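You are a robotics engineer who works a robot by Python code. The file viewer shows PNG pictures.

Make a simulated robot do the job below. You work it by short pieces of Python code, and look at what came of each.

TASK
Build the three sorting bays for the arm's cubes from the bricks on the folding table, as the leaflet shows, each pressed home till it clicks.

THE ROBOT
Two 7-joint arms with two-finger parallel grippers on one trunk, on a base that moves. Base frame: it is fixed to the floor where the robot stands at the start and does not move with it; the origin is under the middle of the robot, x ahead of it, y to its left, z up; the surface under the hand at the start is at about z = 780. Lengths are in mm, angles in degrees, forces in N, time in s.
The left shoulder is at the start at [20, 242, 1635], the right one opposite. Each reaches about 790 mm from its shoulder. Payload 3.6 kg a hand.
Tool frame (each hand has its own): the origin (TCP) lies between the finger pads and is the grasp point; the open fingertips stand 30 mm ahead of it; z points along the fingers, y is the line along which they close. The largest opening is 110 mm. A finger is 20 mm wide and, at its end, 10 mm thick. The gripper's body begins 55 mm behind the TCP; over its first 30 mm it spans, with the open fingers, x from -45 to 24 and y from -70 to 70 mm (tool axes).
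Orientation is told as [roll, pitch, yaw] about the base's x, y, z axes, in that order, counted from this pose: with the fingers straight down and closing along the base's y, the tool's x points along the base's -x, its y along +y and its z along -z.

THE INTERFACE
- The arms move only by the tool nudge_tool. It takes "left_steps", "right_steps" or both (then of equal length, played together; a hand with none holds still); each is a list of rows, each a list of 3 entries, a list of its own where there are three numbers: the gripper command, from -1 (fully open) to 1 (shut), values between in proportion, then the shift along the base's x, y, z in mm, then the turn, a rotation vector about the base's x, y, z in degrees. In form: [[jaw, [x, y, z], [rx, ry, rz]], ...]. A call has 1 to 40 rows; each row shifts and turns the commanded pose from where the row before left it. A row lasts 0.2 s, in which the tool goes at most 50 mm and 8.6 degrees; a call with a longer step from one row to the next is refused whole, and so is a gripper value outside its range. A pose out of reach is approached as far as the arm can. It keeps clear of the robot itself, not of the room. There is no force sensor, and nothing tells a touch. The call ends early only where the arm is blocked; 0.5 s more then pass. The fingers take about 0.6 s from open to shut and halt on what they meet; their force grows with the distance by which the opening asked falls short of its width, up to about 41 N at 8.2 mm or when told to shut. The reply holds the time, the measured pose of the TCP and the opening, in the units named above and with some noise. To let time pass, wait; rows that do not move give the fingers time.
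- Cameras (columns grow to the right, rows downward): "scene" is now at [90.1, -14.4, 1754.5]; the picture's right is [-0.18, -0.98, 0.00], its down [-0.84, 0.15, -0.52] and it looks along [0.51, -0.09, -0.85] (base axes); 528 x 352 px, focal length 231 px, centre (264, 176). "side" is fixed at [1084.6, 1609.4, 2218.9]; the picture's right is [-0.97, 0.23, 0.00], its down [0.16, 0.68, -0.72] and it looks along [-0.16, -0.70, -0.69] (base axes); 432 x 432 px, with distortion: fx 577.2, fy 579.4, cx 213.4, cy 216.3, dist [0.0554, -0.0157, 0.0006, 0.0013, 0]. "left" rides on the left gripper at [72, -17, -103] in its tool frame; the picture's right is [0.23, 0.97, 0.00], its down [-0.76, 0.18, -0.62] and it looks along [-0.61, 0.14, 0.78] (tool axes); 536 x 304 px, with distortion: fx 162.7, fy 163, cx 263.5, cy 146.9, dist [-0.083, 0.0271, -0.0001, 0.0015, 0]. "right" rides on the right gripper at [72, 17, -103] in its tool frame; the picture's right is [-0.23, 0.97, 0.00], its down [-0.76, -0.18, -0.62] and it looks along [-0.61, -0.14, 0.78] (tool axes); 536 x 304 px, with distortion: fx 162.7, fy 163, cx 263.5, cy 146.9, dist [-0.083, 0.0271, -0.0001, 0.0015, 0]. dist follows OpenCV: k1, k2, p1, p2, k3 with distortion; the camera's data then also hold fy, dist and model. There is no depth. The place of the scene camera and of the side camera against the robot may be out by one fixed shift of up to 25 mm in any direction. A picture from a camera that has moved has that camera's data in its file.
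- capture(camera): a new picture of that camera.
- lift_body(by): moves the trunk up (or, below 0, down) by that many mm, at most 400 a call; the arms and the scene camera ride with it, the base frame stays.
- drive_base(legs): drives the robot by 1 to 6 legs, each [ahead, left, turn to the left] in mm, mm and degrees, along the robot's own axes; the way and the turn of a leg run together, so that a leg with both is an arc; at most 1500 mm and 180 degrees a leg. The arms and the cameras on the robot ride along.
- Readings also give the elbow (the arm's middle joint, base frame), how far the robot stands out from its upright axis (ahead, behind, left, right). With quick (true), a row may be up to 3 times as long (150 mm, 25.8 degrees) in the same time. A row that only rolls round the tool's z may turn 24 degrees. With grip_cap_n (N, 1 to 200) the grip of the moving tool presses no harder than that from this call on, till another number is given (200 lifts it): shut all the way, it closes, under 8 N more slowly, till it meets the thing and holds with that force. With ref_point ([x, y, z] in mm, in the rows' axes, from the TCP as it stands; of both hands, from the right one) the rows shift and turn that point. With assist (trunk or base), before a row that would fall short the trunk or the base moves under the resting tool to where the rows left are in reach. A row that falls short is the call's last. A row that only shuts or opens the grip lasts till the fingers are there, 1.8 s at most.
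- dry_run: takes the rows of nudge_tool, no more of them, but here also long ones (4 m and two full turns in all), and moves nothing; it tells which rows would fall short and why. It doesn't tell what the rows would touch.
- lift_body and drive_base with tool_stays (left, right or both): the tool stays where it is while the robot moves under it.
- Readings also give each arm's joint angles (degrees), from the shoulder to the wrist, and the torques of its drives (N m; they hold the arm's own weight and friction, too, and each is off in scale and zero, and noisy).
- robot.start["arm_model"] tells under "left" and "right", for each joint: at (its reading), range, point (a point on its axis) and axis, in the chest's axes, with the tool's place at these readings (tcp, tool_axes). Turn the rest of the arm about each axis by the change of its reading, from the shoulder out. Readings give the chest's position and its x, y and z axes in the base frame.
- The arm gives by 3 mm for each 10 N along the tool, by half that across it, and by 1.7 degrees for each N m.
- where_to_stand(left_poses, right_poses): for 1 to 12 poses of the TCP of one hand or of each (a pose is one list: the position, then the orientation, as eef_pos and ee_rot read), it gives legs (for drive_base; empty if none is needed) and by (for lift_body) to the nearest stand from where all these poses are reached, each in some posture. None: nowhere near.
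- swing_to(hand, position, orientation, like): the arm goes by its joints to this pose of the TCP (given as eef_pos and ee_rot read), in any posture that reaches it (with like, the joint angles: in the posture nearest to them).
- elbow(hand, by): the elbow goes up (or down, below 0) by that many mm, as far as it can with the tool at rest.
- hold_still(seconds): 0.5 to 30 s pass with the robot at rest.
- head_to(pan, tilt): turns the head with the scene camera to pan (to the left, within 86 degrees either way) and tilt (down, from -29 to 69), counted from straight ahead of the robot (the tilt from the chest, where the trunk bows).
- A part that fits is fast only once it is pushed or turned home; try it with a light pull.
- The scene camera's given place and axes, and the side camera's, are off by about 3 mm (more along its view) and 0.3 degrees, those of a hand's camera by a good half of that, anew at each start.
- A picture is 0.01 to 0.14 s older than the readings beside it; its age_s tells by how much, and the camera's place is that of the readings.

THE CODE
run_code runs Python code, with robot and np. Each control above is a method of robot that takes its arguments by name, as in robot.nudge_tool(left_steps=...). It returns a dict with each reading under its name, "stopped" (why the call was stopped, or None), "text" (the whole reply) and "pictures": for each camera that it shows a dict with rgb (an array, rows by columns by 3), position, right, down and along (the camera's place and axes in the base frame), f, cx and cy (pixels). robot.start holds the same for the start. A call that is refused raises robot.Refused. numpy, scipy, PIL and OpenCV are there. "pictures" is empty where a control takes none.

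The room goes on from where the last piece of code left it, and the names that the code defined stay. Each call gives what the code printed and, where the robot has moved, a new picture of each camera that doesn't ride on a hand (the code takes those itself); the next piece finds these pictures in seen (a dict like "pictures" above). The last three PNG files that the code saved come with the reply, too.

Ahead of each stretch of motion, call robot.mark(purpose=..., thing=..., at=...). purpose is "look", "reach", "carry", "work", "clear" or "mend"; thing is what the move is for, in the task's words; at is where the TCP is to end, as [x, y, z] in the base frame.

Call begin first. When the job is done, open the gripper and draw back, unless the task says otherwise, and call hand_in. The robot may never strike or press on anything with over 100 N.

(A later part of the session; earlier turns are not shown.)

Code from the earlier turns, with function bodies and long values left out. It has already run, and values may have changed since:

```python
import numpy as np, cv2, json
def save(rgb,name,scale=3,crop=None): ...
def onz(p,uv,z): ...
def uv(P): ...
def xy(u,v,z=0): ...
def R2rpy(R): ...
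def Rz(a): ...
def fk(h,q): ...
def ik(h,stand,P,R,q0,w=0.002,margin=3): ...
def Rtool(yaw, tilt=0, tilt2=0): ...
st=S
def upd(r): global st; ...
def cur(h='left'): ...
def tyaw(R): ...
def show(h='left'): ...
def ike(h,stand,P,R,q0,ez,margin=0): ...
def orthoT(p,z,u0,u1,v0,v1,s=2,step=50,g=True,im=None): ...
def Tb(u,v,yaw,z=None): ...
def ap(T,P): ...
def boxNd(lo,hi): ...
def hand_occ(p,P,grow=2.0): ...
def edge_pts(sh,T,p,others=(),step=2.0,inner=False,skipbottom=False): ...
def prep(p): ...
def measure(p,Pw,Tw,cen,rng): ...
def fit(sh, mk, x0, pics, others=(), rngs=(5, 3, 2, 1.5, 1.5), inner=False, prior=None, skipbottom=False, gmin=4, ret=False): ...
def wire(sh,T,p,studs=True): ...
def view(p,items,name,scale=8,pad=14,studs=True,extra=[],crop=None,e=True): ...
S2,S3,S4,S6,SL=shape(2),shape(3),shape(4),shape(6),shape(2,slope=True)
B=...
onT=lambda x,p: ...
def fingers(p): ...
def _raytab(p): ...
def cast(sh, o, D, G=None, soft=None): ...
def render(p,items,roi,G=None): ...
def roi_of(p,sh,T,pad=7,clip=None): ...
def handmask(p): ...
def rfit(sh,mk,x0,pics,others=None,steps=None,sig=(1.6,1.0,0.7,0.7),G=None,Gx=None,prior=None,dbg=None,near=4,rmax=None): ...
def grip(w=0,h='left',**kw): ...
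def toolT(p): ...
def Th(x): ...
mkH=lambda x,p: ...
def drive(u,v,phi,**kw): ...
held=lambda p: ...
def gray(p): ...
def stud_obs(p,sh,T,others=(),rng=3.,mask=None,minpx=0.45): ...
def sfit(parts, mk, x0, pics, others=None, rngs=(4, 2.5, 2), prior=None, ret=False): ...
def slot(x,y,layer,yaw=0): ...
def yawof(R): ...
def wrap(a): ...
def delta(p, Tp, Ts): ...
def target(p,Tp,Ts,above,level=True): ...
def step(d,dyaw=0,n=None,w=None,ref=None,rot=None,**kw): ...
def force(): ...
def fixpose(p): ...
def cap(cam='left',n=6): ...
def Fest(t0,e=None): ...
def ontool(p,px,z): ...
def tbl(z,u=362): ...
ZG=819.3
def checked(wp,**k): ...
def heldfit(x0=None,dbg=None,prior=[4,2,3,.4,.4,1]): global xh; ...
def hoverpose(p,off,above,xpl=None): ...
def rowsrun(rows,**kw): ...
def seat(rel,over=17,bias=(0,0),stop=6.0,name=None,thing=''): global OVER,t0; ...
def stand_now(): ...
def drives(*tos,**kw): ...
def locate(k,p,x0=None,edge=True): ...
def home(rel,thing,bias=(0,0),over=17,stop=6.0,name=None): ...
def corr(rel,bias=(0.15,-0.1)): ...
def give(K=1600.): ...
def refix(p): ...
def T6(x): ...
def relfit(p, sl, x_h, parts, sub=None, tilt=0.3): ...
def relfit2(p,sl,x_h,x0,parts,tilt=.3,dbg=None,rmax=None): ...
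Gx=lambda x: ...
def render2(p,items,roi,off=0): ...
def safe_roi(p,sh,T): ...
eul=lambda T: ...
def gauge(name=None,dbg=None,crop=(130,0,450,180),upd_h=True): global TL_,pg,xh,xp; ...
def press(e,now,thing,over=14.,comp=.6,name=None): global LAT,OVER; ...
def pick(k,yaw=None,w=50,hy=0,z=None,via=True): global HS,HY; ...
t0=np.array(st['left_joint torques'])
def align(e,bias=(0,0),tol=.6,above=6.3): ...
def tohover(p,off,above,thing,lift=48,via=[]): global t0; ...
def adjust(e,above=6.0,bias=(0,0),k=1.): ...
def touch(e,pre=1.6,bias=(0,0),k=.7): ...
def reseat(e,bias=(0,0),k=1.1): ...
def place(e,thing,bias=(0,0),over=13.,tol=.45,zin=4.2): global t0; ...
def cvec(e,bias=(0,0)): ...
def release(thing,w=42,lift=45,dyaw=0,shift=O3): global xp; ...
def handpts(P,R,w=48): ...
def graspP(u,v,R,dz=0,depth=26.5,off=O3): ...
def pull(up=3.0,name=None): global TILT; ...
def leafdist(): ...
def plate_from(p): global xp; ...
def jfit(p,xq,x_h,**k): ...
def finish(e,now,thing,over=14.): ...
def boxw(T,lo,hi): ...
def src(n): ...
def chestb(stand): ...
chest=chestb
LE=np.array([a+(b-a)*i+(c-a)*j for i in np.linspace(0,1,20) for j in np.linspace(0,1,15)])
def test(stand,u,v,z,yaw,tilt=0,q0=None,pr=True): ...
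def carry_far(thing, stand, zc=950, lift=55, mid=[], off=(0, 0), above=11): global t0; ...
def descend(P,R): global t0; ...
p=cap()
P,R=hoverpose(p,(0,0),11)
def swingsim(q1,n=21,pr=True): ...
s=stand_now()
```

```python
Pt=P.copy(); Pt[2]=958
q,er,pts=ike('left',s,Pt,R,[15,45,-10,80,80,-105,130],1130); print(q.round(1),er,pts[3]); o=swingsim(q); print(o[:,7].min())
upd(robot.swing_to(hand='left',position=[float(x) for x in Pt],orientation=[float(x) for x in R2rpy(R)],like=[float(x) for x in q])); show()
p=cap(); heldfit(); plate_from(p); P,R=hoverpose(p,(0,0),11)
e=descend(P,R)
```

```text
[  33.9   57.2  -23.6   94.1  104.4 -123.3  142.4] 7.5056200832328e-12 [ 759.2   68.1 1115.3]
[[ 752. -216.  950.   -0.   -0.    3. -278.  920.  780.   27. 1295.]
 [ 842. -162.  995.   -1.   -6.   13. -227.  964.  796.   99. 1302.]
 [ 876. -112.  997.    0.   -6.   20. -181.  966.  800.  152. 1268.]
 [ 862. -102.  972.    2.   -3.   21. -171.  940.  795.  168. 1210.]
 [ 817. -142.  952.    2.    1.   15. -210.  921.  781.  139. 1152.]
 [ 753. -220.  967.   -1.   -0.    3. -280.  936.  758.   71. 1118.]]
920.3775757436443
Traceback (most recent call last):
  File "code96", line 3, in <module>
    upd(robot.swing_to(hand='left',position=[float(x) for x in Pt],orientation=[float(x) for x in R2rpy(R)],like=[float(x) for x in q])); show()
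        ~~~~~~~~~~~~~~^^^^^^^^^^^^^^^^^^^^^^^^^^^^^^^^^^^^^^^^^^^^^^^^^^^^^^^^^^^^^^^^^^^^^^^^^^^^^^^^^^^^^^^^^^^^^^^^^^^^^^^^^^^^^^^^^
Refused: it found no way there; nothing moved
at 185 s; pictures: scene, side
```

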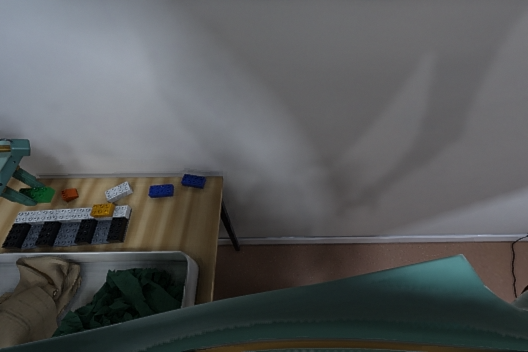

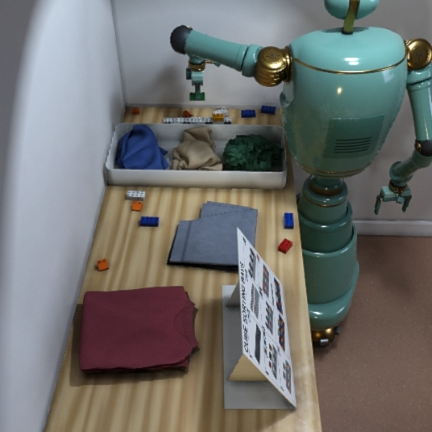

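```python
for tgt in[(790,-180,958),(820,-150,958),(850,-120,958)]:
    Pt=xy(*tgt)
    q,er,pts=ike('left',s,Pt,R,[15,45,-10,80,80,-105,130],1150); print(q.round(1),er,pts[3]); o=swingsim(q,pr=False); print(o[:,7].min(),o[:,0].max(),o[:,1].max())
    try:
        upd(robot.swing_to(hand='left',position=[float(x) for x in Pt],orientation=[float(x) for x in R2rpy(R)],like=[float(x) for x in q])); show(); break
    except robot.Refused as ex: print('refused',ex)
```

```text
[  24.6   65.5  -18.2   95.8  105.3 -115.2  134.3] 1.1801405693946042e-09 [ 776.6  109.  1139.5]
920.4148197083465 872.7367515534347 -106.2648587673411
t 187.9 stopped None left tcp [ 790.6 -178.9  957.2] rot [ 0.  -0.1  3.5] w 30.3 elbow [ 773.3  107.8 1142.2] q [25.6, 64.9, -20.6, 93.8, 104.5, -114.2, 133.2] stand [ 241.3  140.4  -79.9 -368.1]
at 188 s; pictures: scene, side
```

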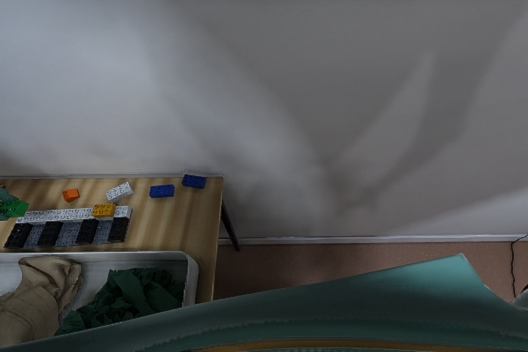

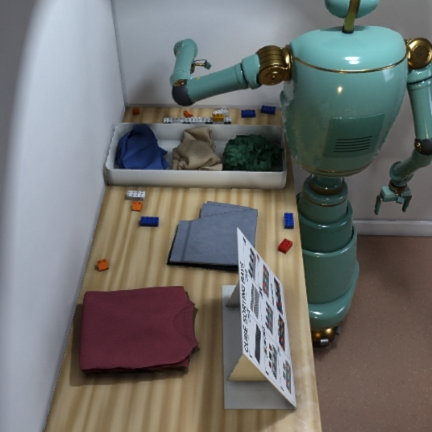

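```python
p=heldfit(); plate_from(p); P,R=hoverpose(p,(0,0),11)
e=descend(P,R)
```

```text
held [0.4, 0.0, 37.18, 0.04, -0.23, 0.36] 0.56 [0.44, 0.25, 0.73, 0.38, 0.35, 0.4] w 30.3
plate [ 751.7 -185.7    2.9  779.1] {'n': 29, 'med': 0.4, 'sd': [0.13, 0.12, 0.17, 0.73]}
t 190.1 stopped None left tcp [ 754.4 -218.5  855.6] rot [ 0.1 -0.   3. ] w 30.3 elbow [ 730.2   68.  1081.8] q [28.2, 49.2, -26.8, 80.9, 86.3, -105.0, 126.0] stand [ 241.2  140.3  -79.9 -368.1]
 OFF [0.75, 0.12, 10.53, -0.52] tilt [ 0.4 -0.2] held [-0.2, 0.1, 38.32, 0.02, -0.11, 0.32] plate [ 752.  -186.7    3.2  778.1] 25 {'r2': 0.74, 'last': 0.16, 'sd': [0.04, 0.07, 0.17, 0.23, 0.12, 0.37]} tcp [ 754.4 -218.5  855.6] [ 0.1 -0.   3. ] F -0.0
at 190 s; pictures: scene, side, a.png
```

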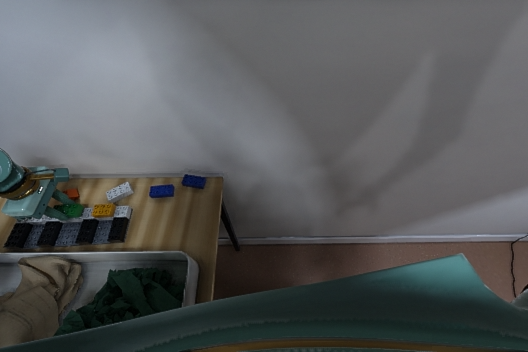

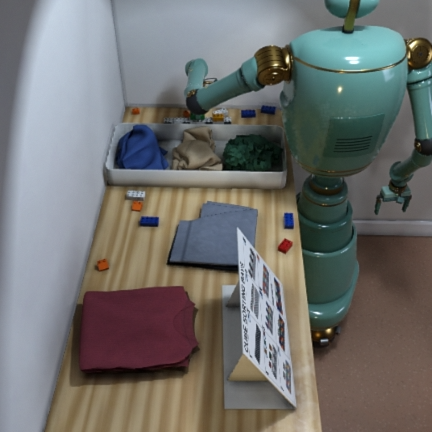

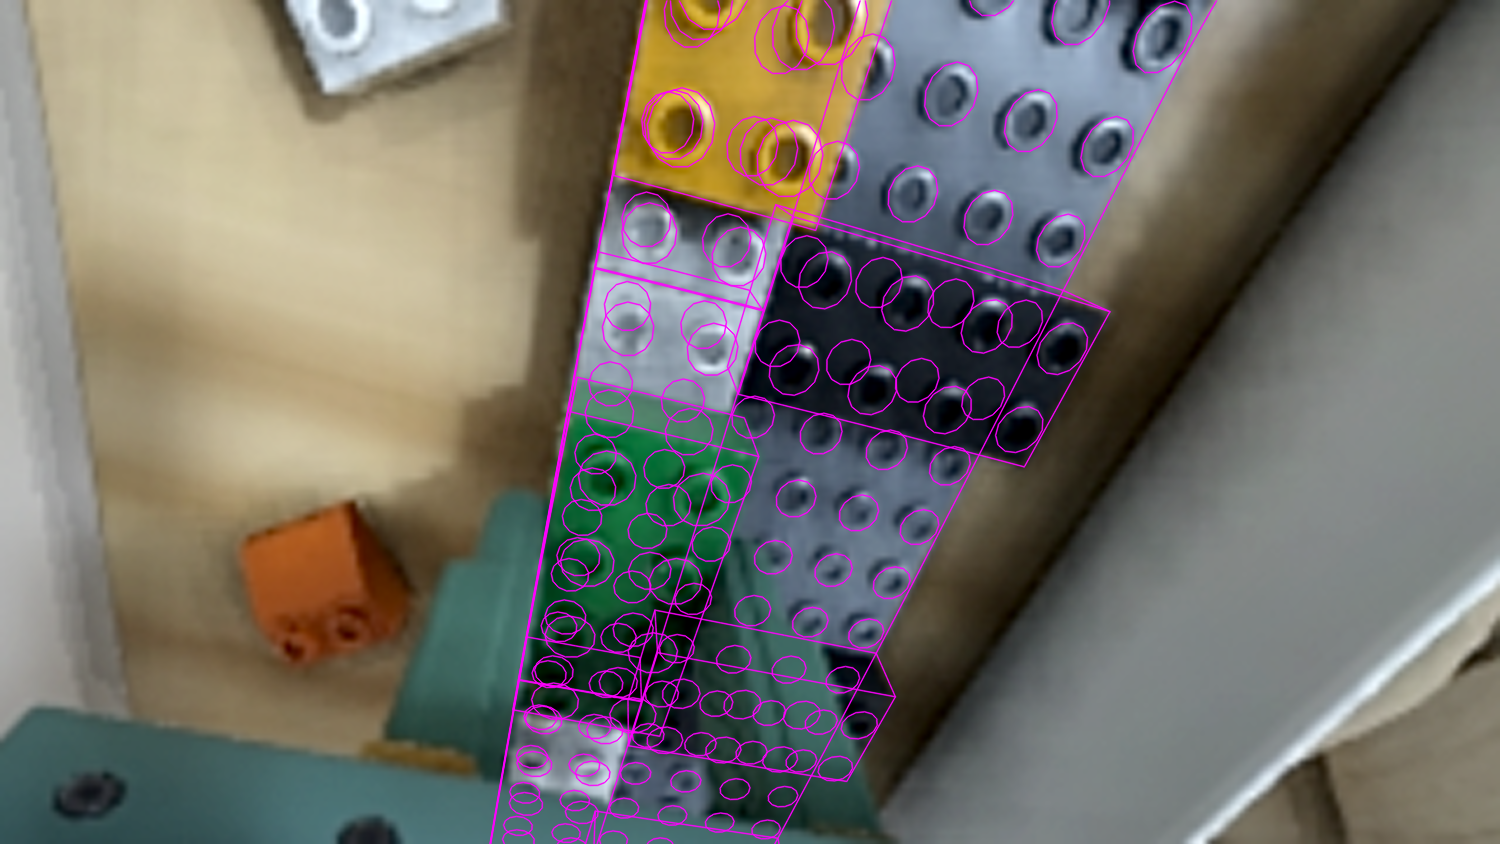

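```python
ok,e=place(e,'green 2x4 brick',bias=(0.5,0),over=12)
```

```text
OFF [0.61, -0.03, 2.98, 0.13] tilt [ 0.4 -0.2] held [-0.19, 0.12, 38.26, 0.01, -0.13, 0.33] plate [ 751.1 -187.5    3.   776.6] 25 {'r2': 0.76, 'last': 0.06, 'sd': [0.04, 0.07, 0.15, 0.22, 0.11, 0.36]} tcp [ 753.5 -219.3  846.4] [-0.   0.2  3.5] F 1.0
 OFF [0.56, 0.05, -0.84, -0.05] tilt [-0.2 -0.6] held [-0.11, 0.14, 38.23, 0.02, -0.08, 0.32] plate [ 750.7 -187.5    3.1  777.1] 25 {'r2': 0.76, 'last': 0.08, 'sd': [0.04, 0.06, 0.14, 0.15, 0.11, 0.28]} tcp [ 752.9 -218.9  843.2] [-0.6 -0.2  3.4] F 24.6
 fell 3.2 over 11.2
 OFF [0.51, -0.02, -0.8, -0.01] tilt [ 0.1 -0.5] held [-0.1, 0.11, 38.17, 0.01, -0.05, 0.26] plate [ 750.2 -186.7    3.3  781.6] 24 {'r2': 0.76, 'last': 0.09, 'sd': [0.04, 0.07, 0.14, 0.16, 0.11, 0.29]} tcp [ 752.8 -218.5  847.3] [-0.2  0.1  3.6] F -0.9
 rose 4.1
HOLDS
at 193 s; pictures: scene, side, a.png
```

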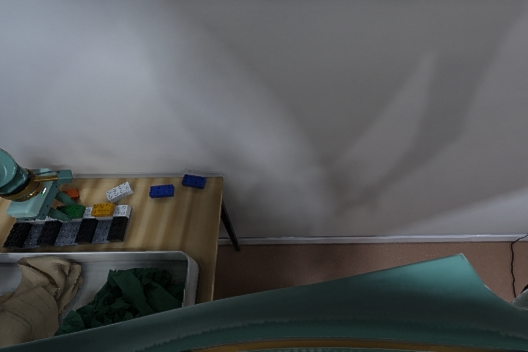

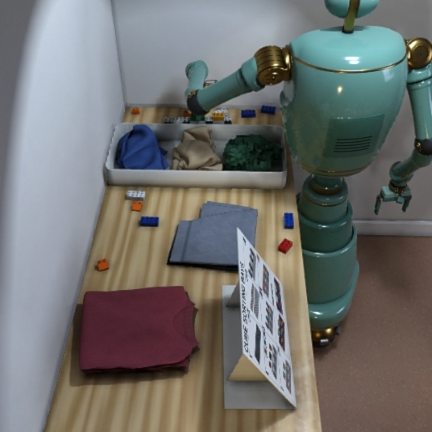

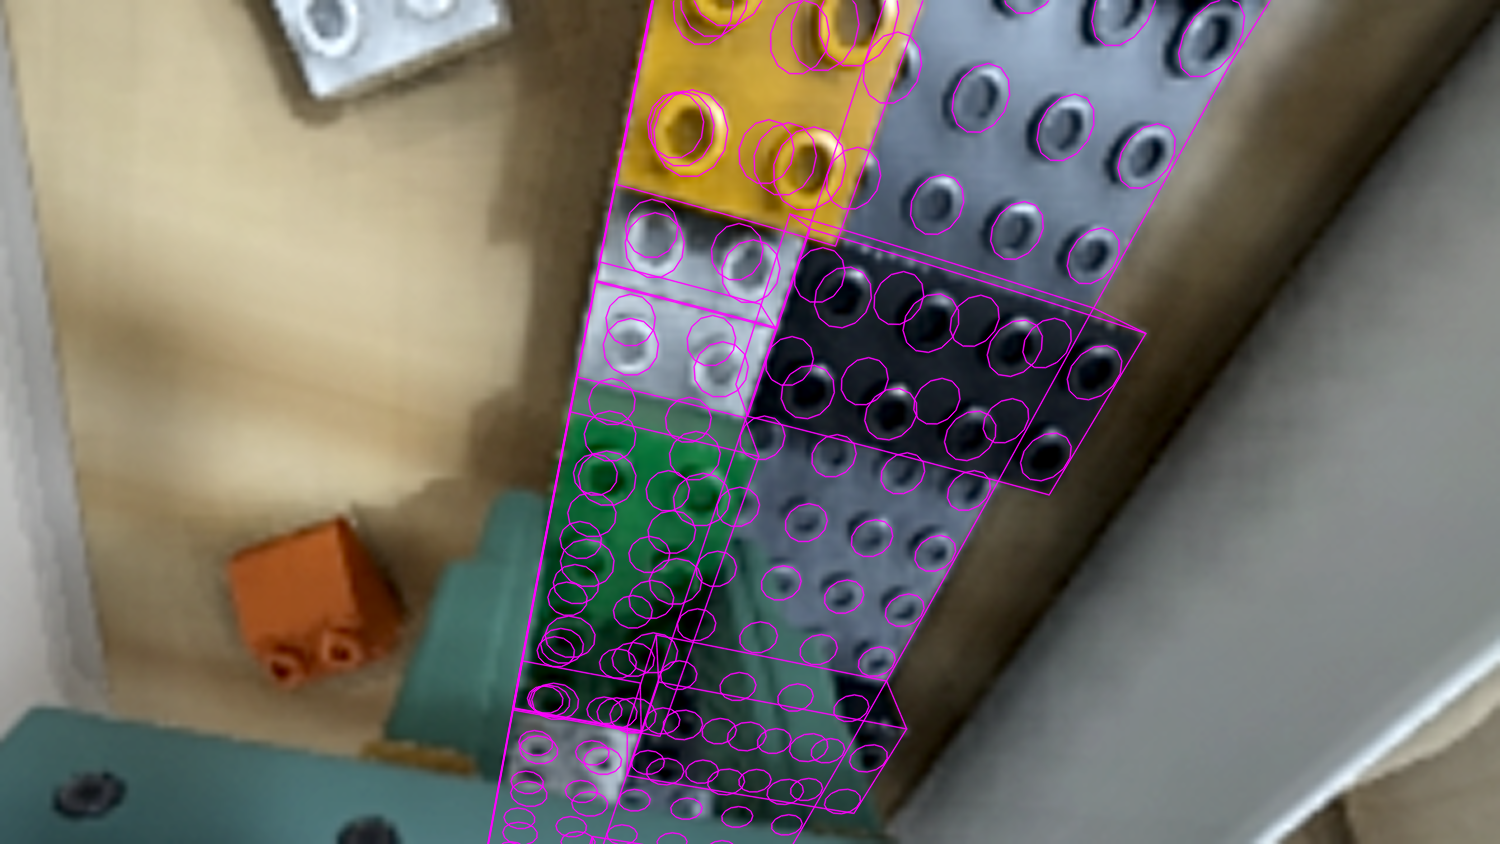

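```python
pd=cap('side')
res={}
for k in('blueA','orA','w4A','orB','red','blueB'):
    sh,x0=B[k]; 
    try:
        x1=fit(sh,onT,np.array(x0,float),[pd],inner=True)[0]
        x,i=rfit(sh,onT,x1,[pd],steps=[.8,.8,1.5],sig=(1.4,1.0,.7),prior=[10,10,15]); res[k]=x; print(k,np.round(x0,1),x.round(1),i['r2'],i['sd'])
    except Exception as ex: print(k,ex)
view(pd,[(B[k][0],Tb(*res[k])) for k in res],'a.png',scale=8,studs=False)
def sweep(stand0,stand1,Pu,yaw,ez=None):
    # hand at Pu,yaw when at stand1; arm fixed during the drive
    s1=np.r_[stand1,stand0[3]]
    if ez is None: q,er,pts=ik('left',s1,xy(*Pu),Rtool(yaw),np.array(st['left_joint angles']))
    else: q,er,pts=ike('left',s1,xy(*Pu),Rtool(yaw),np.array(st['left_joint angles']),ez)
    out=[]
    for f in np.linspace(0,1,6):
        s_=stand0+(s1-stand0)*f; c,Rc=chest(s_); p_,R_,pt,_=fk('left',q); pt=uv(pt@Rc.T+c)
        arm=np.vstack([np.linspace(pt[1],pt[3],30),np.linspace(pt[3],pt[5],30)])
        out.append(np.r_[uv(Rc@p_+c),pt[3],np.linalg.norm(arm[:,None]-LE[None],axis=2).min()])
    print(q.round(0),round(er,1)); print(np.array(out).round(0))
s=stand_now()
for ez in(1050,1150):
    sweep(s,(60,310,-30),(490,440,945),45,ez)
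for z in(819,860): test((60,310,-30,-370),424,481,z,50)
```

```text
blueA need at least one array to concatenate
orA need at least one array to concatenate
w4A 'w'
orB 'w'
red need at least one array to concatenate
blueB need at least one array to concatenate
Traceback (most recent call last):
  File "code100", line 9, in <module>
    view(pd,[(B[k][0],Tb(*res[k])) for k in res],'a.png',scale=8,studs=False)
    ~~~~^^^^^^^^^^^^^^^^^^^^^^^^^^^^^^^^^^^^^^^^^^^^^^^^^^^^^^^^^^^^^^^^^^^^^
  File "code19", line 107, in view
    q=np.vstack([proj(p,l) for l in L]); H,Wd=p['rgb'].shape[:2]
ValueError: need at least one array to concatenate
at 193 s; pictures: none, as the robot has not moved
```

```python
o=orthoT(pd,795,350,1100,200,680,s=1.6,step=50); save(o,'a.png',1)
def sweep(stand0,stand1,Pu,yaw,ez=None):
    s1=np.r_[stand1,stand0[3]]
    if ez is None: q,er,pts=ik('left',s1,xy(*Pu),Rtool(yaw),np.array(st['left_joint angles']))
    else: q,er,pts=ike('left',s1,xy(*Pu),Rtool(yaw),np.array(st['left_joint angles']),ez)
    out=[]
    for f in np.linspace(0,1,6):
        s_=stand0+(s1-stand0)*f; c,Rc=chest(s_); p_,R_,pt,_=fk('left',q); pt=uv(pt@Rc.T+c)
        arm=np.vstack([np.linspace(pt[1],pt[3],30),np.linspace(pt[3],pt[5],30)])
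        out.append(np.r_[uv(Rc@p_+c),pt[3],np.linalg.norm(arm[:,None]-LE[None],axis=2).min()])
    print(q.round(0),round(er,1)); print(np.array(out).round(0))
s=stand_now()
for ez in(1050,1150):
    sweep(s,(60,310,-30),(490,440,945),45,ez)
for z in(819,860,900): test((60,310,-30,-370),424,481,z,50)
im=pd['rgb'].astype(float)
from scipy import ndimage as ni
for nm,m in(('red',(im[...,0]>2.2*im[...,1])&(im[...,0]>70)),('blue',(im[...,2]>1.8*im[...,0])&(im[...,2]>50))):
    lab,n=ni.label(m)
    for i in range(1,n+1):
        yy,xx=np.nonzero(lab==i)
        if 25<len(yy)<400:
            Q=uv(onz(pd,np.c_[xx,yy],792))[:,:2]; w_,v_=np.linalg.eigh(np.cov(Q.T)); print(nm,len(yy),Q.mean(0).round(0),np.degrees(np.arctan(v_[1,1]/v_[0,1])).round(0),np.sqrt(w_*12).round(0))
```

```text
[   2.   46.   -5.  132.  109. -146.  168.] 0.0
[[ 617. -103.  945.  710.  156. 1045.  511.]
 [ 618.   -1.  945.  664.  271. 1045.  391.]
 [ 606.  107.  945.  605.  382. 1045.  273.]
 [ 581.  218.  945.  532.  489. 1045.  176.]
 [ 542.  330.  945.  447.  588. 1045.  148.]
 [ 490.  440.  945.  352.  678. 1045.  198.]]
[  14.   68.  -28.  132.   98. -111.  160.] 0.0
[[ 617. -103.  945.  776.  138. 1143.  546.]
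 [ 618.   -1.  945.  733.  265. 1143.  427.]
 [ 606.  107.  945.  673.  389. 1143.  297.]
 [ 581.  218.  945.  598.  507. 1143.  182.]
 [ 542.  330.  945.  509.  617. 1143.  142.]
 [ 490.  440.  945.  408.  717. 1143.  192.]]
(60, 310, -30, -370) (424, 481, 819, 50) err 0.0 q [-12.  63. -27. 127.  65. -88. 152.] elb [ 344.  740. 1110.] sw 321 leaf 195
(60, 310, -30, -370) (424, 481, 860, 50) err 0.0 q [-10.  71. -27. 134.  71. -89. 158.] elb [ 367.  748. 1147.] sw 290 leaf 205
(60, 310, -30, -370) (424, 481, 900, 50) err 0.0 q [-11.  78. -24. 140.  77. -89. 162.] elb [ 383.  752. 1182.] sw 261 leaf 218
red 109 [430. 491.] 61.0 [32. 53.]
red 38 [1032.  595.] -59.0 [21. 31.]
red 157 [801. 708.] 4.0 [30. 79.]
red 68 [1007.  738.] -49.0 [27. 63.]
red 105 [906. 732.] -6.0 [55. 67.]
red 37 [973. 741.] -31.0 [20. 34.]
red 34 [832. 748.] -69.0 [19. 22.]
red 52 [1033.  792.] -50.0 [27. 48.]
red 115 [768. 823.] -84.0 [ 22. 102.]
red 35 [952. 849.] 45.0 [15. 39.]
red 240 [821. 857.] -14.0 [32. 94.]
red 42 [982. 858.] -33.0 [21. 33.]
red 96 [905. 875.] 13.0 [27. 65.]
red 28 [812. 888.] 24.0 [20. 30.]
red 33 [905. 907.] 29.0 [16. 38.]
red 41 [811. 914.] -58.0 [24. 32.]
red 27 [756. 917.] 33.0 [ 9. 33.]
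blue 78 [   39. -1301.] 87.0 [63. 92.]
blue 32 [  -91. -1302.] 60.0 [31. 75.]
blue 36 [ 462. -336.] -9.0 [29. 47.]
blue 62 [ 550. -299.] 16.0 [38. 53.]
blue 110 [410. 366.] 88.0 [28. 69.]
blue 113 [904. 386.] -2.0 [34. 59.]
at 193 s; pictures: a.png
```

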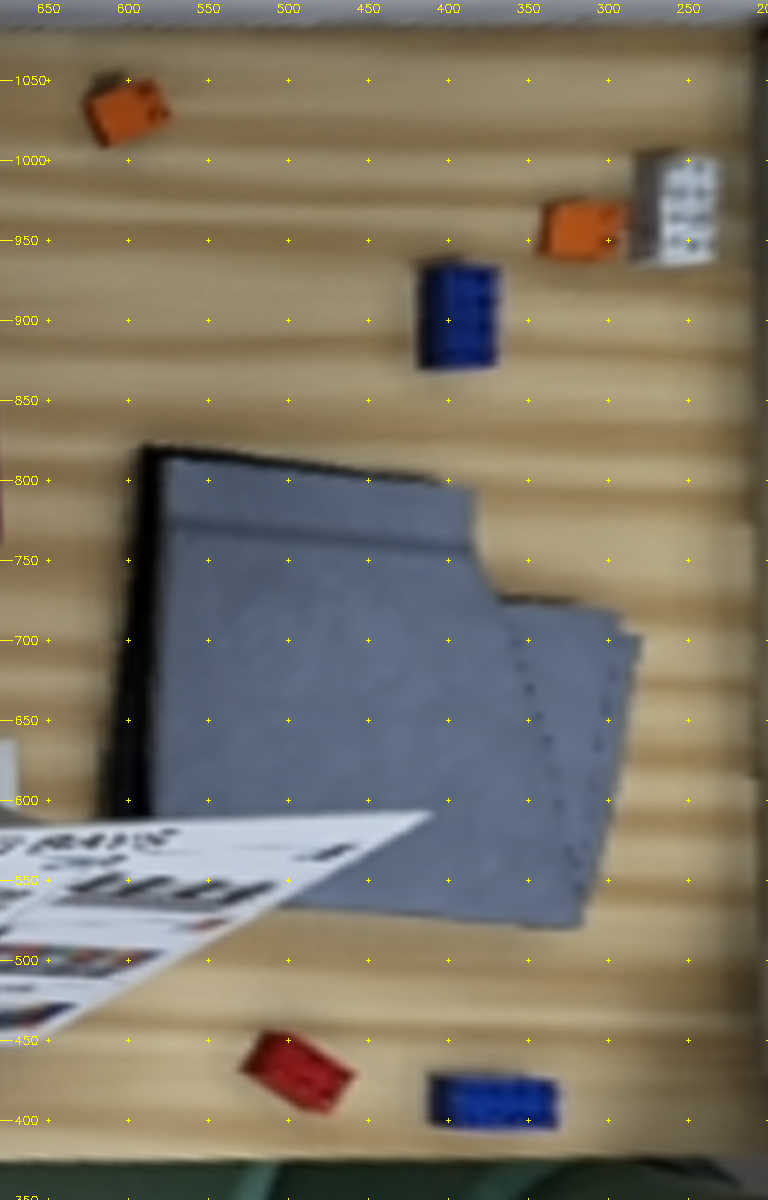

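```python
B['red'][1]=np.array([416,497,52.]); B['blueB'][1]=np.array([395,372,88.])
def prepose(stand,Pu,yaw,tilt=0):
    # the pose to take now so that the hand is at Pu,yaw once the base is at stand
    s=stand_now(); dphi=s[2]-stand[2]
    rel=Rz(dphi)@np.array([Pu[0]-stand[0],Pu[1]-stand[1],0]); return xy(s[0]+rel[0],s[1]+rel[1],Pu[2]),Rtool(yaw+dphi,tilt)
up=release('green 2x4 brick',w=41,lift=40)
r_=B['red'][1]; robot.mark(purpose='reach',thing='red 2x3 brick',at=[float(x) for x in xy(r_[0],r_[1],ZG)])
SA=(55,320,-28)
Pm,Rm=prepose(SA,(480,460,942),42); print(uv(Pm),tyaw(Rm))
checked([up,(xy(700,-180,935),Rtool(0),48),(Pm,Rm,50)],v=45,blend=30); show()
drives(SA); show(); print('leaf',leafdist())
p=cap(); save(p['rgb'],'a.png',2.5)
locate('red',p); locate('blueB',p); view(p,[(S3,Tb(*B['red'][1])),(S4,Tb(*B['blueB'][1]))],'b.png',pad=20)
```

```text
released w 41.1
[ 612.9 -106.   942. ] [ 0.   0.  -9.9]
t 196.1 stopped None left tcp [ 611.9 -106.   941.8] rot [  0.4   0.  -10.1] w 49.4 elbow [ 773.2  134.  1137.8] q [16.8, 67.1, -30.8, 131.1, 98.7, -112.7, 156.0] stand [ 240.5  141.1  -79.9 -370.3]
t 198.8 stopped None left tcp [481.5 463.  941. ] rot [ 0.3  0.1 41.9] w 49.4 elbow [ 392.6  737.3 1137.9] q [16.7, 67.2, -30.7, 130.9, 98.7, -112.5, 155.7] stand [  57.1  322.4  -28.  -371.6]
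leaf 193
red [([415.9, 491.6, 56.7], 0.87), ([415.9, 491.3, 57.0], 0.87)] [0.18, 0.22, 0.54]
blueB [([396.7, 372.1, 87.8], 0.76), ([393.9, 368.3, 90.0], 0.71)] [1.07, 0.92, 2.31]
at 199 s; pictures: scene, side, a.png, b.png
```

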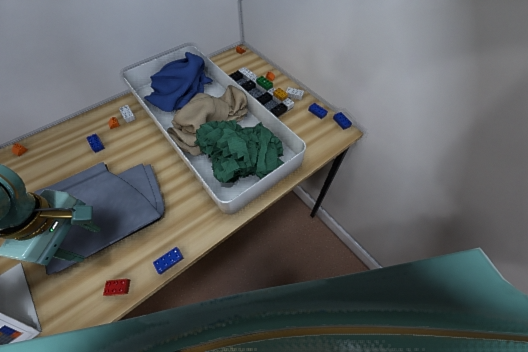

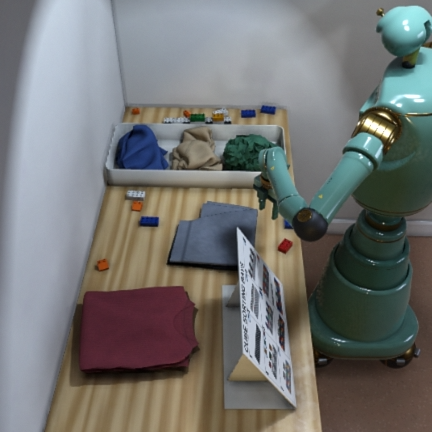

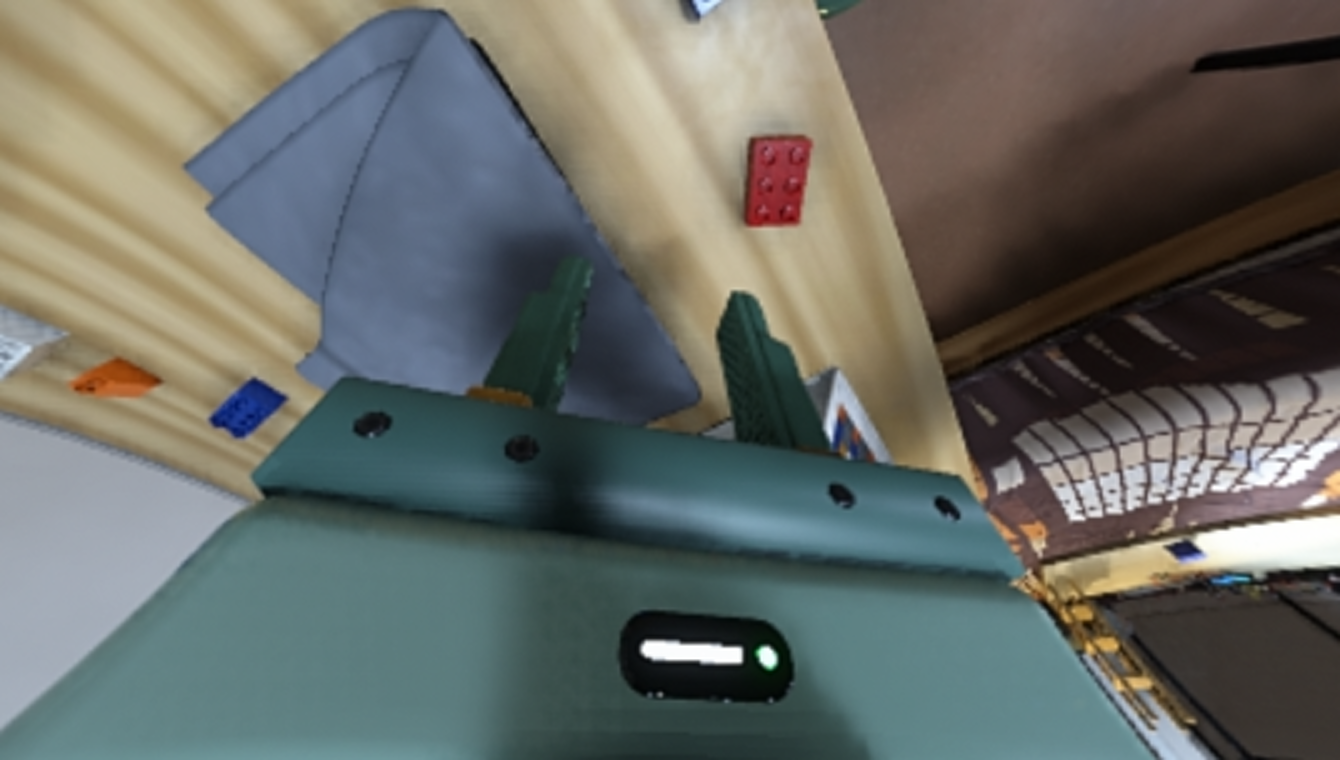

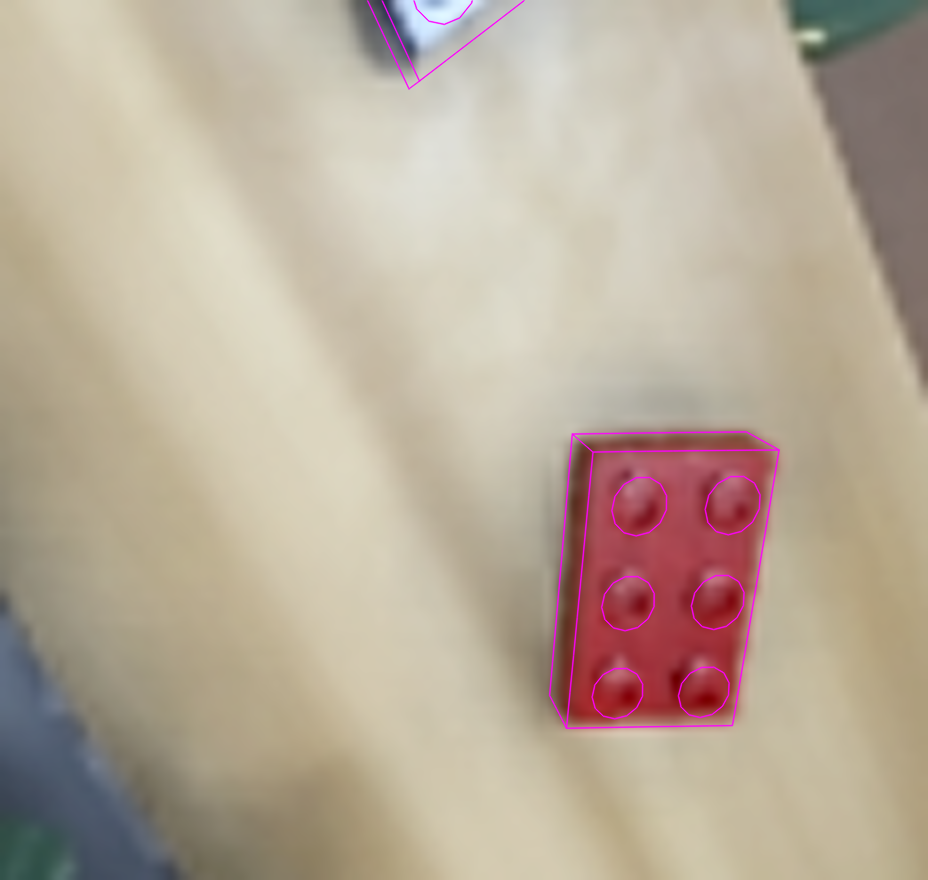

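```python
B['blueB'][1]=np.array([394.5,368.5,89.])
r_=B['red'][1]
checked([(xy(r_[0]+12,r_[1]-5,892),Rtool(r_[2]-3),50),(xy(r_[0],r_[1],858),Rtool(r_[2]),50)],v=40,blend=20); show(); print('leaf',leafdist())
p=cap(); locate('red',p); view(p,[(S3,Tb(*B['red'][1]))],'a.png',pad=40)
p=pick('red',via=False); print('leaf',leafdist())
```

```text
t 200.2 stopped None left tcp [415.8 490.7 859. ] rot [-0.1  0.  56.3] w 49.4 elbow [ 349.1  759.3 1128.5] q [-4.3, 68.0, -32.4, 132.8, 72.4, -93.1, 164.9] stand [  57.   322.4  -28.  -371.5]
leaf 207
red [([416.9, 491.1, 56.8], 0.78), ([416.9, 491.1, 56.8], 0.79)] [0.18, 0.2, 0.57]
t 200.9 stopped None left tcp [416.8 490.9 819.2] rot [ 0.  0. 57.] w 49.4 elbow [ 337.3  752.3 1105.7] q [-5.1, 62.9, -34.4, 126.0, 66.7, -89.7, 160.5] stand [  56.9  322.4  -28.  -371.5]
 held [-1.05, 0.12, 40.17, 0.01, -0.13, 0.12] 0.84 [0.29, 0.17, 0.53, 0.15, 0.35, 0.36] w 30.7
leaf 195
at 202 s; pictures: scene, side, a.png, b.png
```

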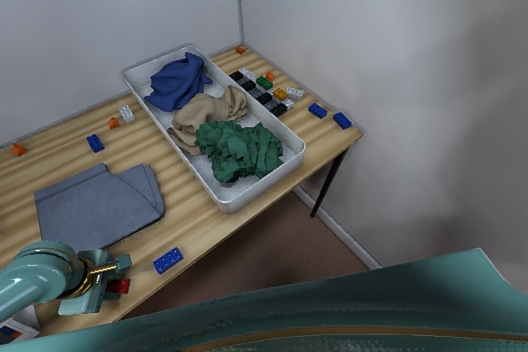

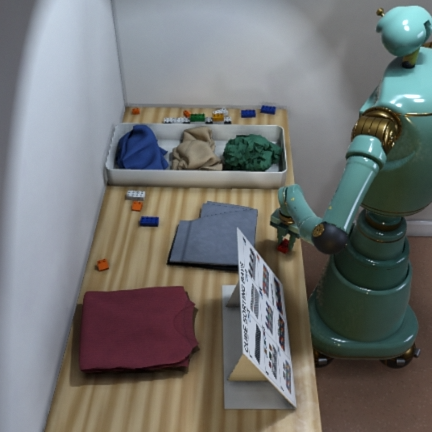

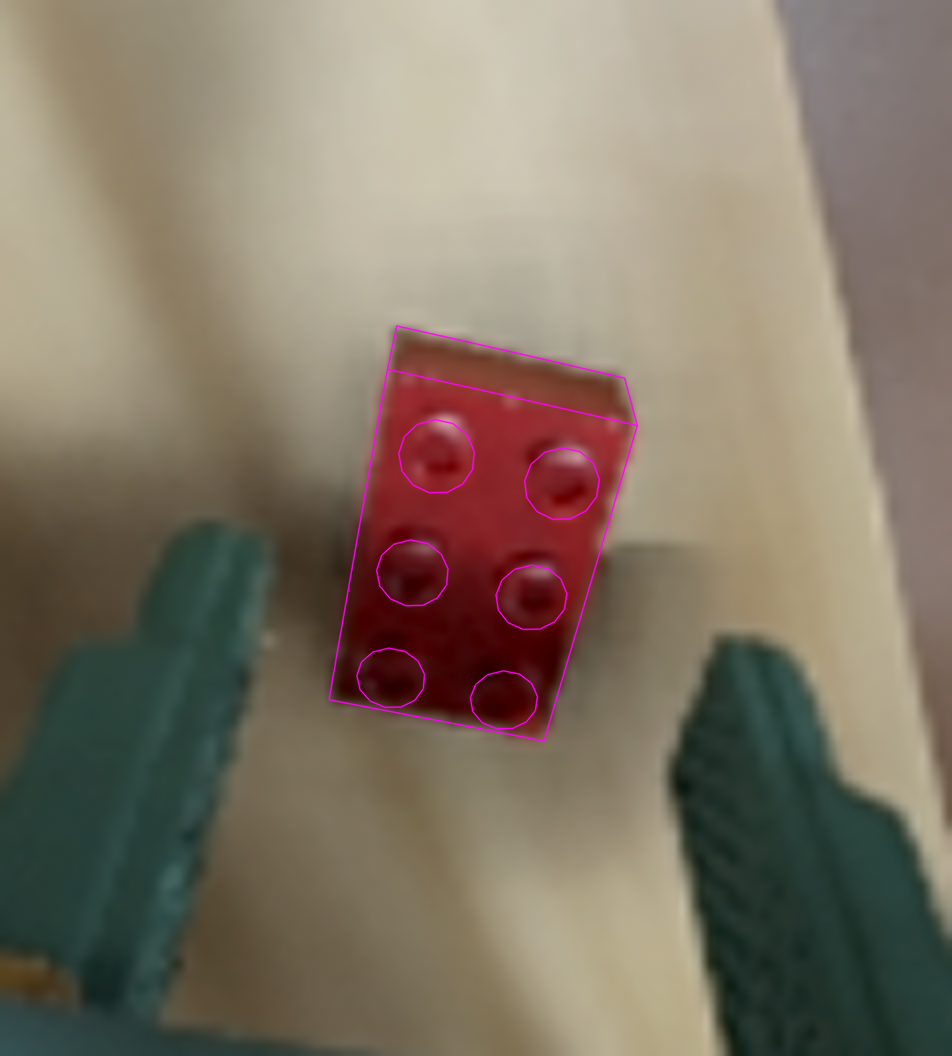

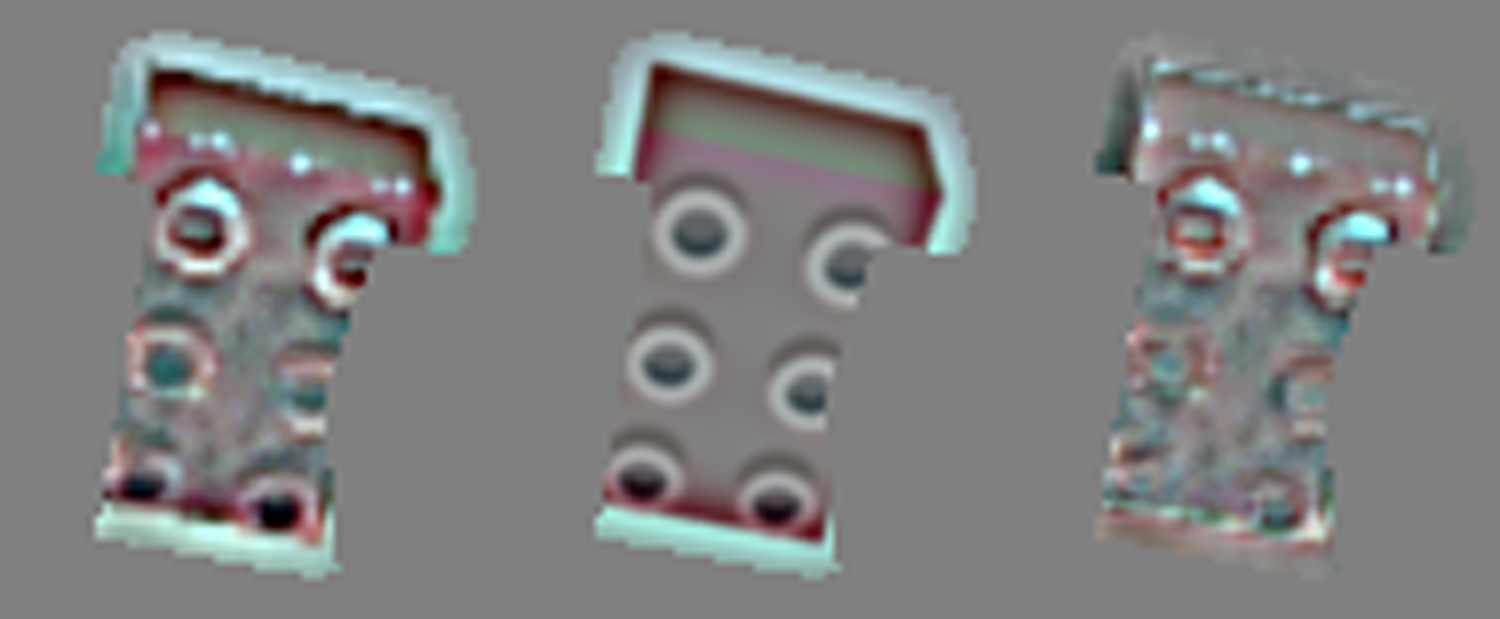

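```python
SLOT=slot(88,-32,1,0)
P,R=hoverpose(p,(0,0),11); robot.mark(purpose='carry',thing='red 2x3 brick',at=[float(x) for x in P-[0,0,11]])
P0,R_=cur(); checked([(P0+[0,0,45],R_,0),(xy(495,435,946),Rtool(46),0)],v=45,blend=30); show(); print('leaf',leafdist())
drives((238,125,-80)); show()
p=heldfit(); plate_from(p); P,R=hoverpose(p,(0,0),11)
checked([(xy(780,-200,935),R,0),(P+[0,0,36],R,0),(P,R,0)],blend=22,v=42); show(); t0=np.array(st['left_joint torques'])
e=gauge('a.png')
```

```text
t 203.8 stopped None left tcp [495.4 436.5 946.4] rot [ 0.1  0.  46.2] w 30.7 elbow [ 406.3  712.2 1119.2] q [24.3, 61.6, -34.8, 127.8, 101.6, -119.0, 164.0] stand [  57.5  322.1  -28.  -369.9]
leaf 185
t 206.9 stopped None left tcp [ 594.6 -151.4  947.2] rot [-0.2  0.2 -5.8] w 30.7 elbow [ 756.2   87.5 1116. ] q [24.1, 61.6, -34.7, 127.8, 101.3, -118.8, 163.9] stand [ 236.2  123.7  -80.3 -371.1]
 held [-0.67, 0.15, 39.58, 0.05, -0.29, 0.26] 0.54 [0.62, 0.29, 1.05, 0.38, 0.37, 0.55] w 30.7
plate [ 753.  -191.3    2.4  776.8] {'n': 5, 'med': 0.24, 'sd': [1.3, 1.91, 0.86, 2.16]}
t 209.7 stopped None left tcp [ 838.7 -214.6  856.4] rot [ 0.3 -0.1  3.6] w 30.7 elbow [ 741.6   51.6 1097.5] q [30.3, 53.2, -23.8, 66.9, 88.0, -100.2, 109.4] stand [ 235.6  123.1  -80.2 -370.1]
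 OFF [-1.15, 0.04, 10.05, 0.08] tilt [ 0.5 -0.3] held [-0.87, 0.13, 39.96, 0.01, -0.15, 0.31] plate [ 751.  -187.3    3.2  777.8] 28 {'r2': 0.75, 'last': 0.14, 'sd': [0.04, 0.07, 0.16, 0.32, 0.13, 0.56]} tcp [ 838.7 -214.6  856.4] [ 0.3 -0.1  3.6] F -0.0
at 210 s; pictures: scene, side, a.png
```

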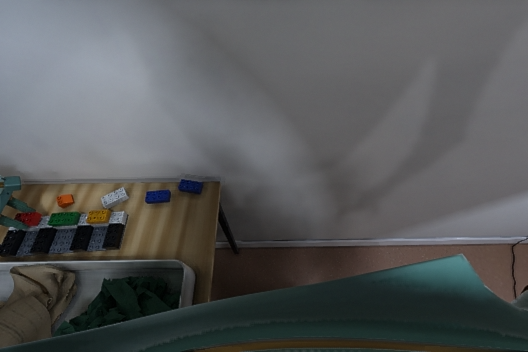

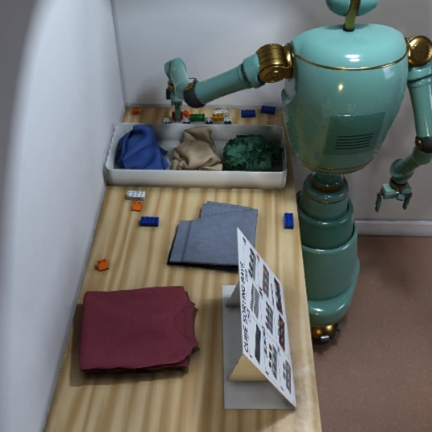

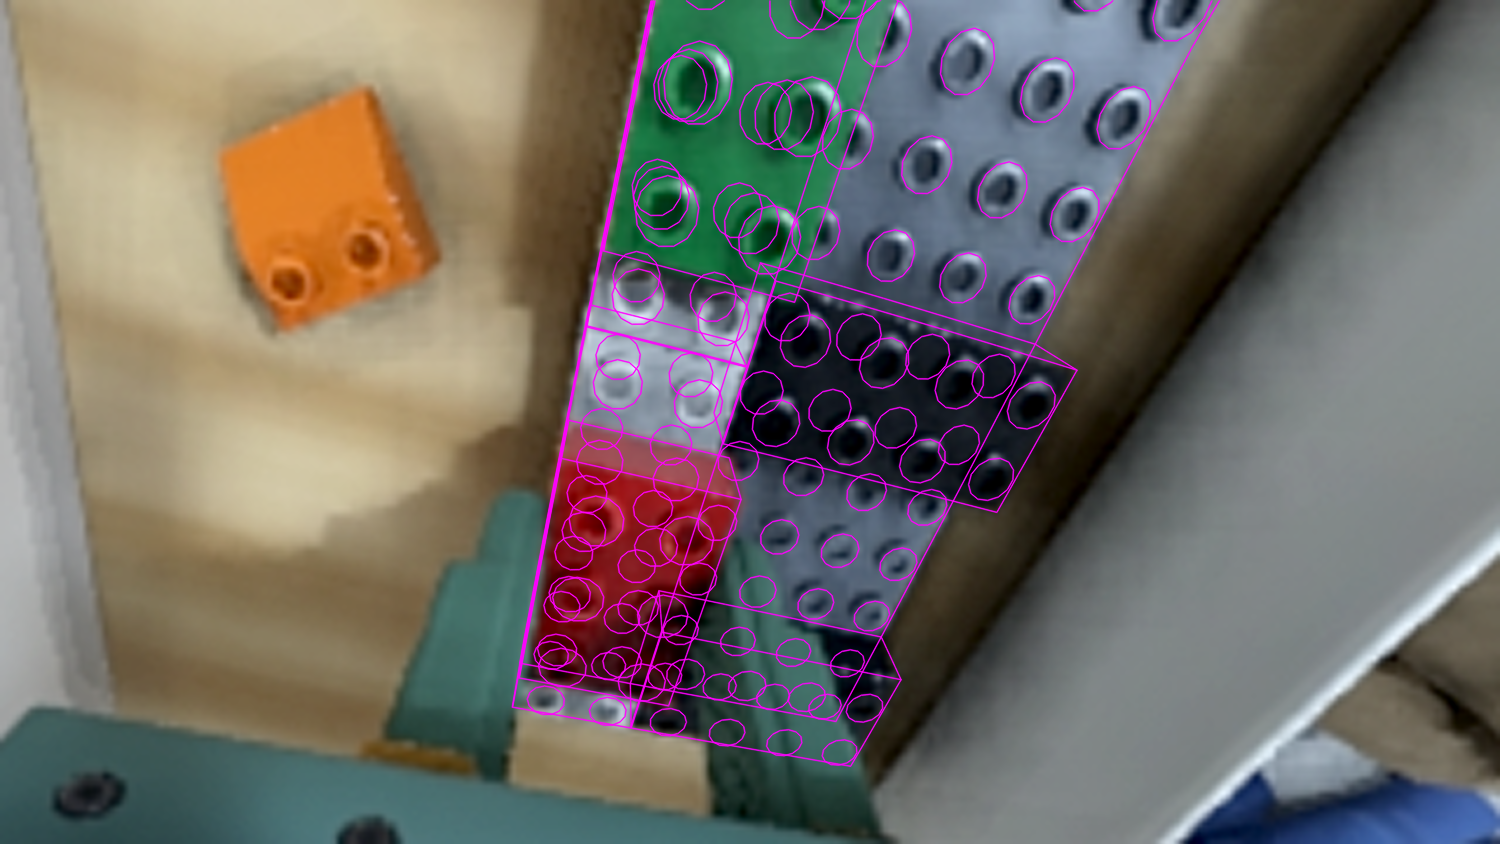

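```python
ok,e=place(e,'red 2x3 brick',bias=(0.65,0),over=12)
```

```text
OFF [1.18, 0.53, 6.95, 0.1] tilt [ 0.6 -0.3] held [-0.95, 0.13, 40.05, 0.01, -0.14, 0.29] plate [ 751.8 -187.7    3.3  777.1] 27 {'r2': 0.74, 'last': 0.06, 'sd': [0.04, 0.07, 0.15, 0.33, 0.14, 0.57]} tcp [ 841.7 -214.2  852.8] [ 0.3 -0.1  3.7] F -0.4
 OFF [1.16, 0.18, 2.28, -0.37] tilt [ 0.5 -0.3] held [-1.02, 0.15, 40.18, 0.01, -0.12, 0.23] plate [ 750.4 -187.3    3.3  777.4] 26 {'r2': 0.74, 'last': 0.05, 'sd': [0.04, 0.07, 0.14, 0.32, 0.14, 0.54]} tcp [ 840.2 -214.2  848.5] [ 0.3 -0.1  3.2] F 0.6
 OFF [0.75, 0.11, -1.12, -0.14] tilt [ 0.1 -0.5] held [-0.49, 0.14, 39.45, 0.0, -0.07, 0.26] plate [ 750.3 -187.6    3.2  776.7] 25 {'r2': 0.75, 'last': 0.06, 'sd': [0.04, 0.07, 0.14, 0.19, 0.13, 0.34]} tcp [ 839.9 -214.4  843.8] [-0.2 -0.4  3.3] F 24.0
 fell 4.7 over 10.9
 OFF [0.95, 0.12, -0.8, 0.04] tilt [0.7 0. ] held [-0.69, 0.15, 39.73, 0.01, -0.07, 0.18] plate [ 751.9 -187.2    2.9  780.7] 24 {'r2': 0.75, 'last': 0.24, 'sd': [0.04, 0.07, 0.14, 0.21, 0.13, 0.38]} tcp [ 841.2 -214.7  849.4] [ 0.2 -0.4  3.1] F -2.2
 rose 5.6
HOLDS
at 213 s; pictures: scene, side, a.png
```

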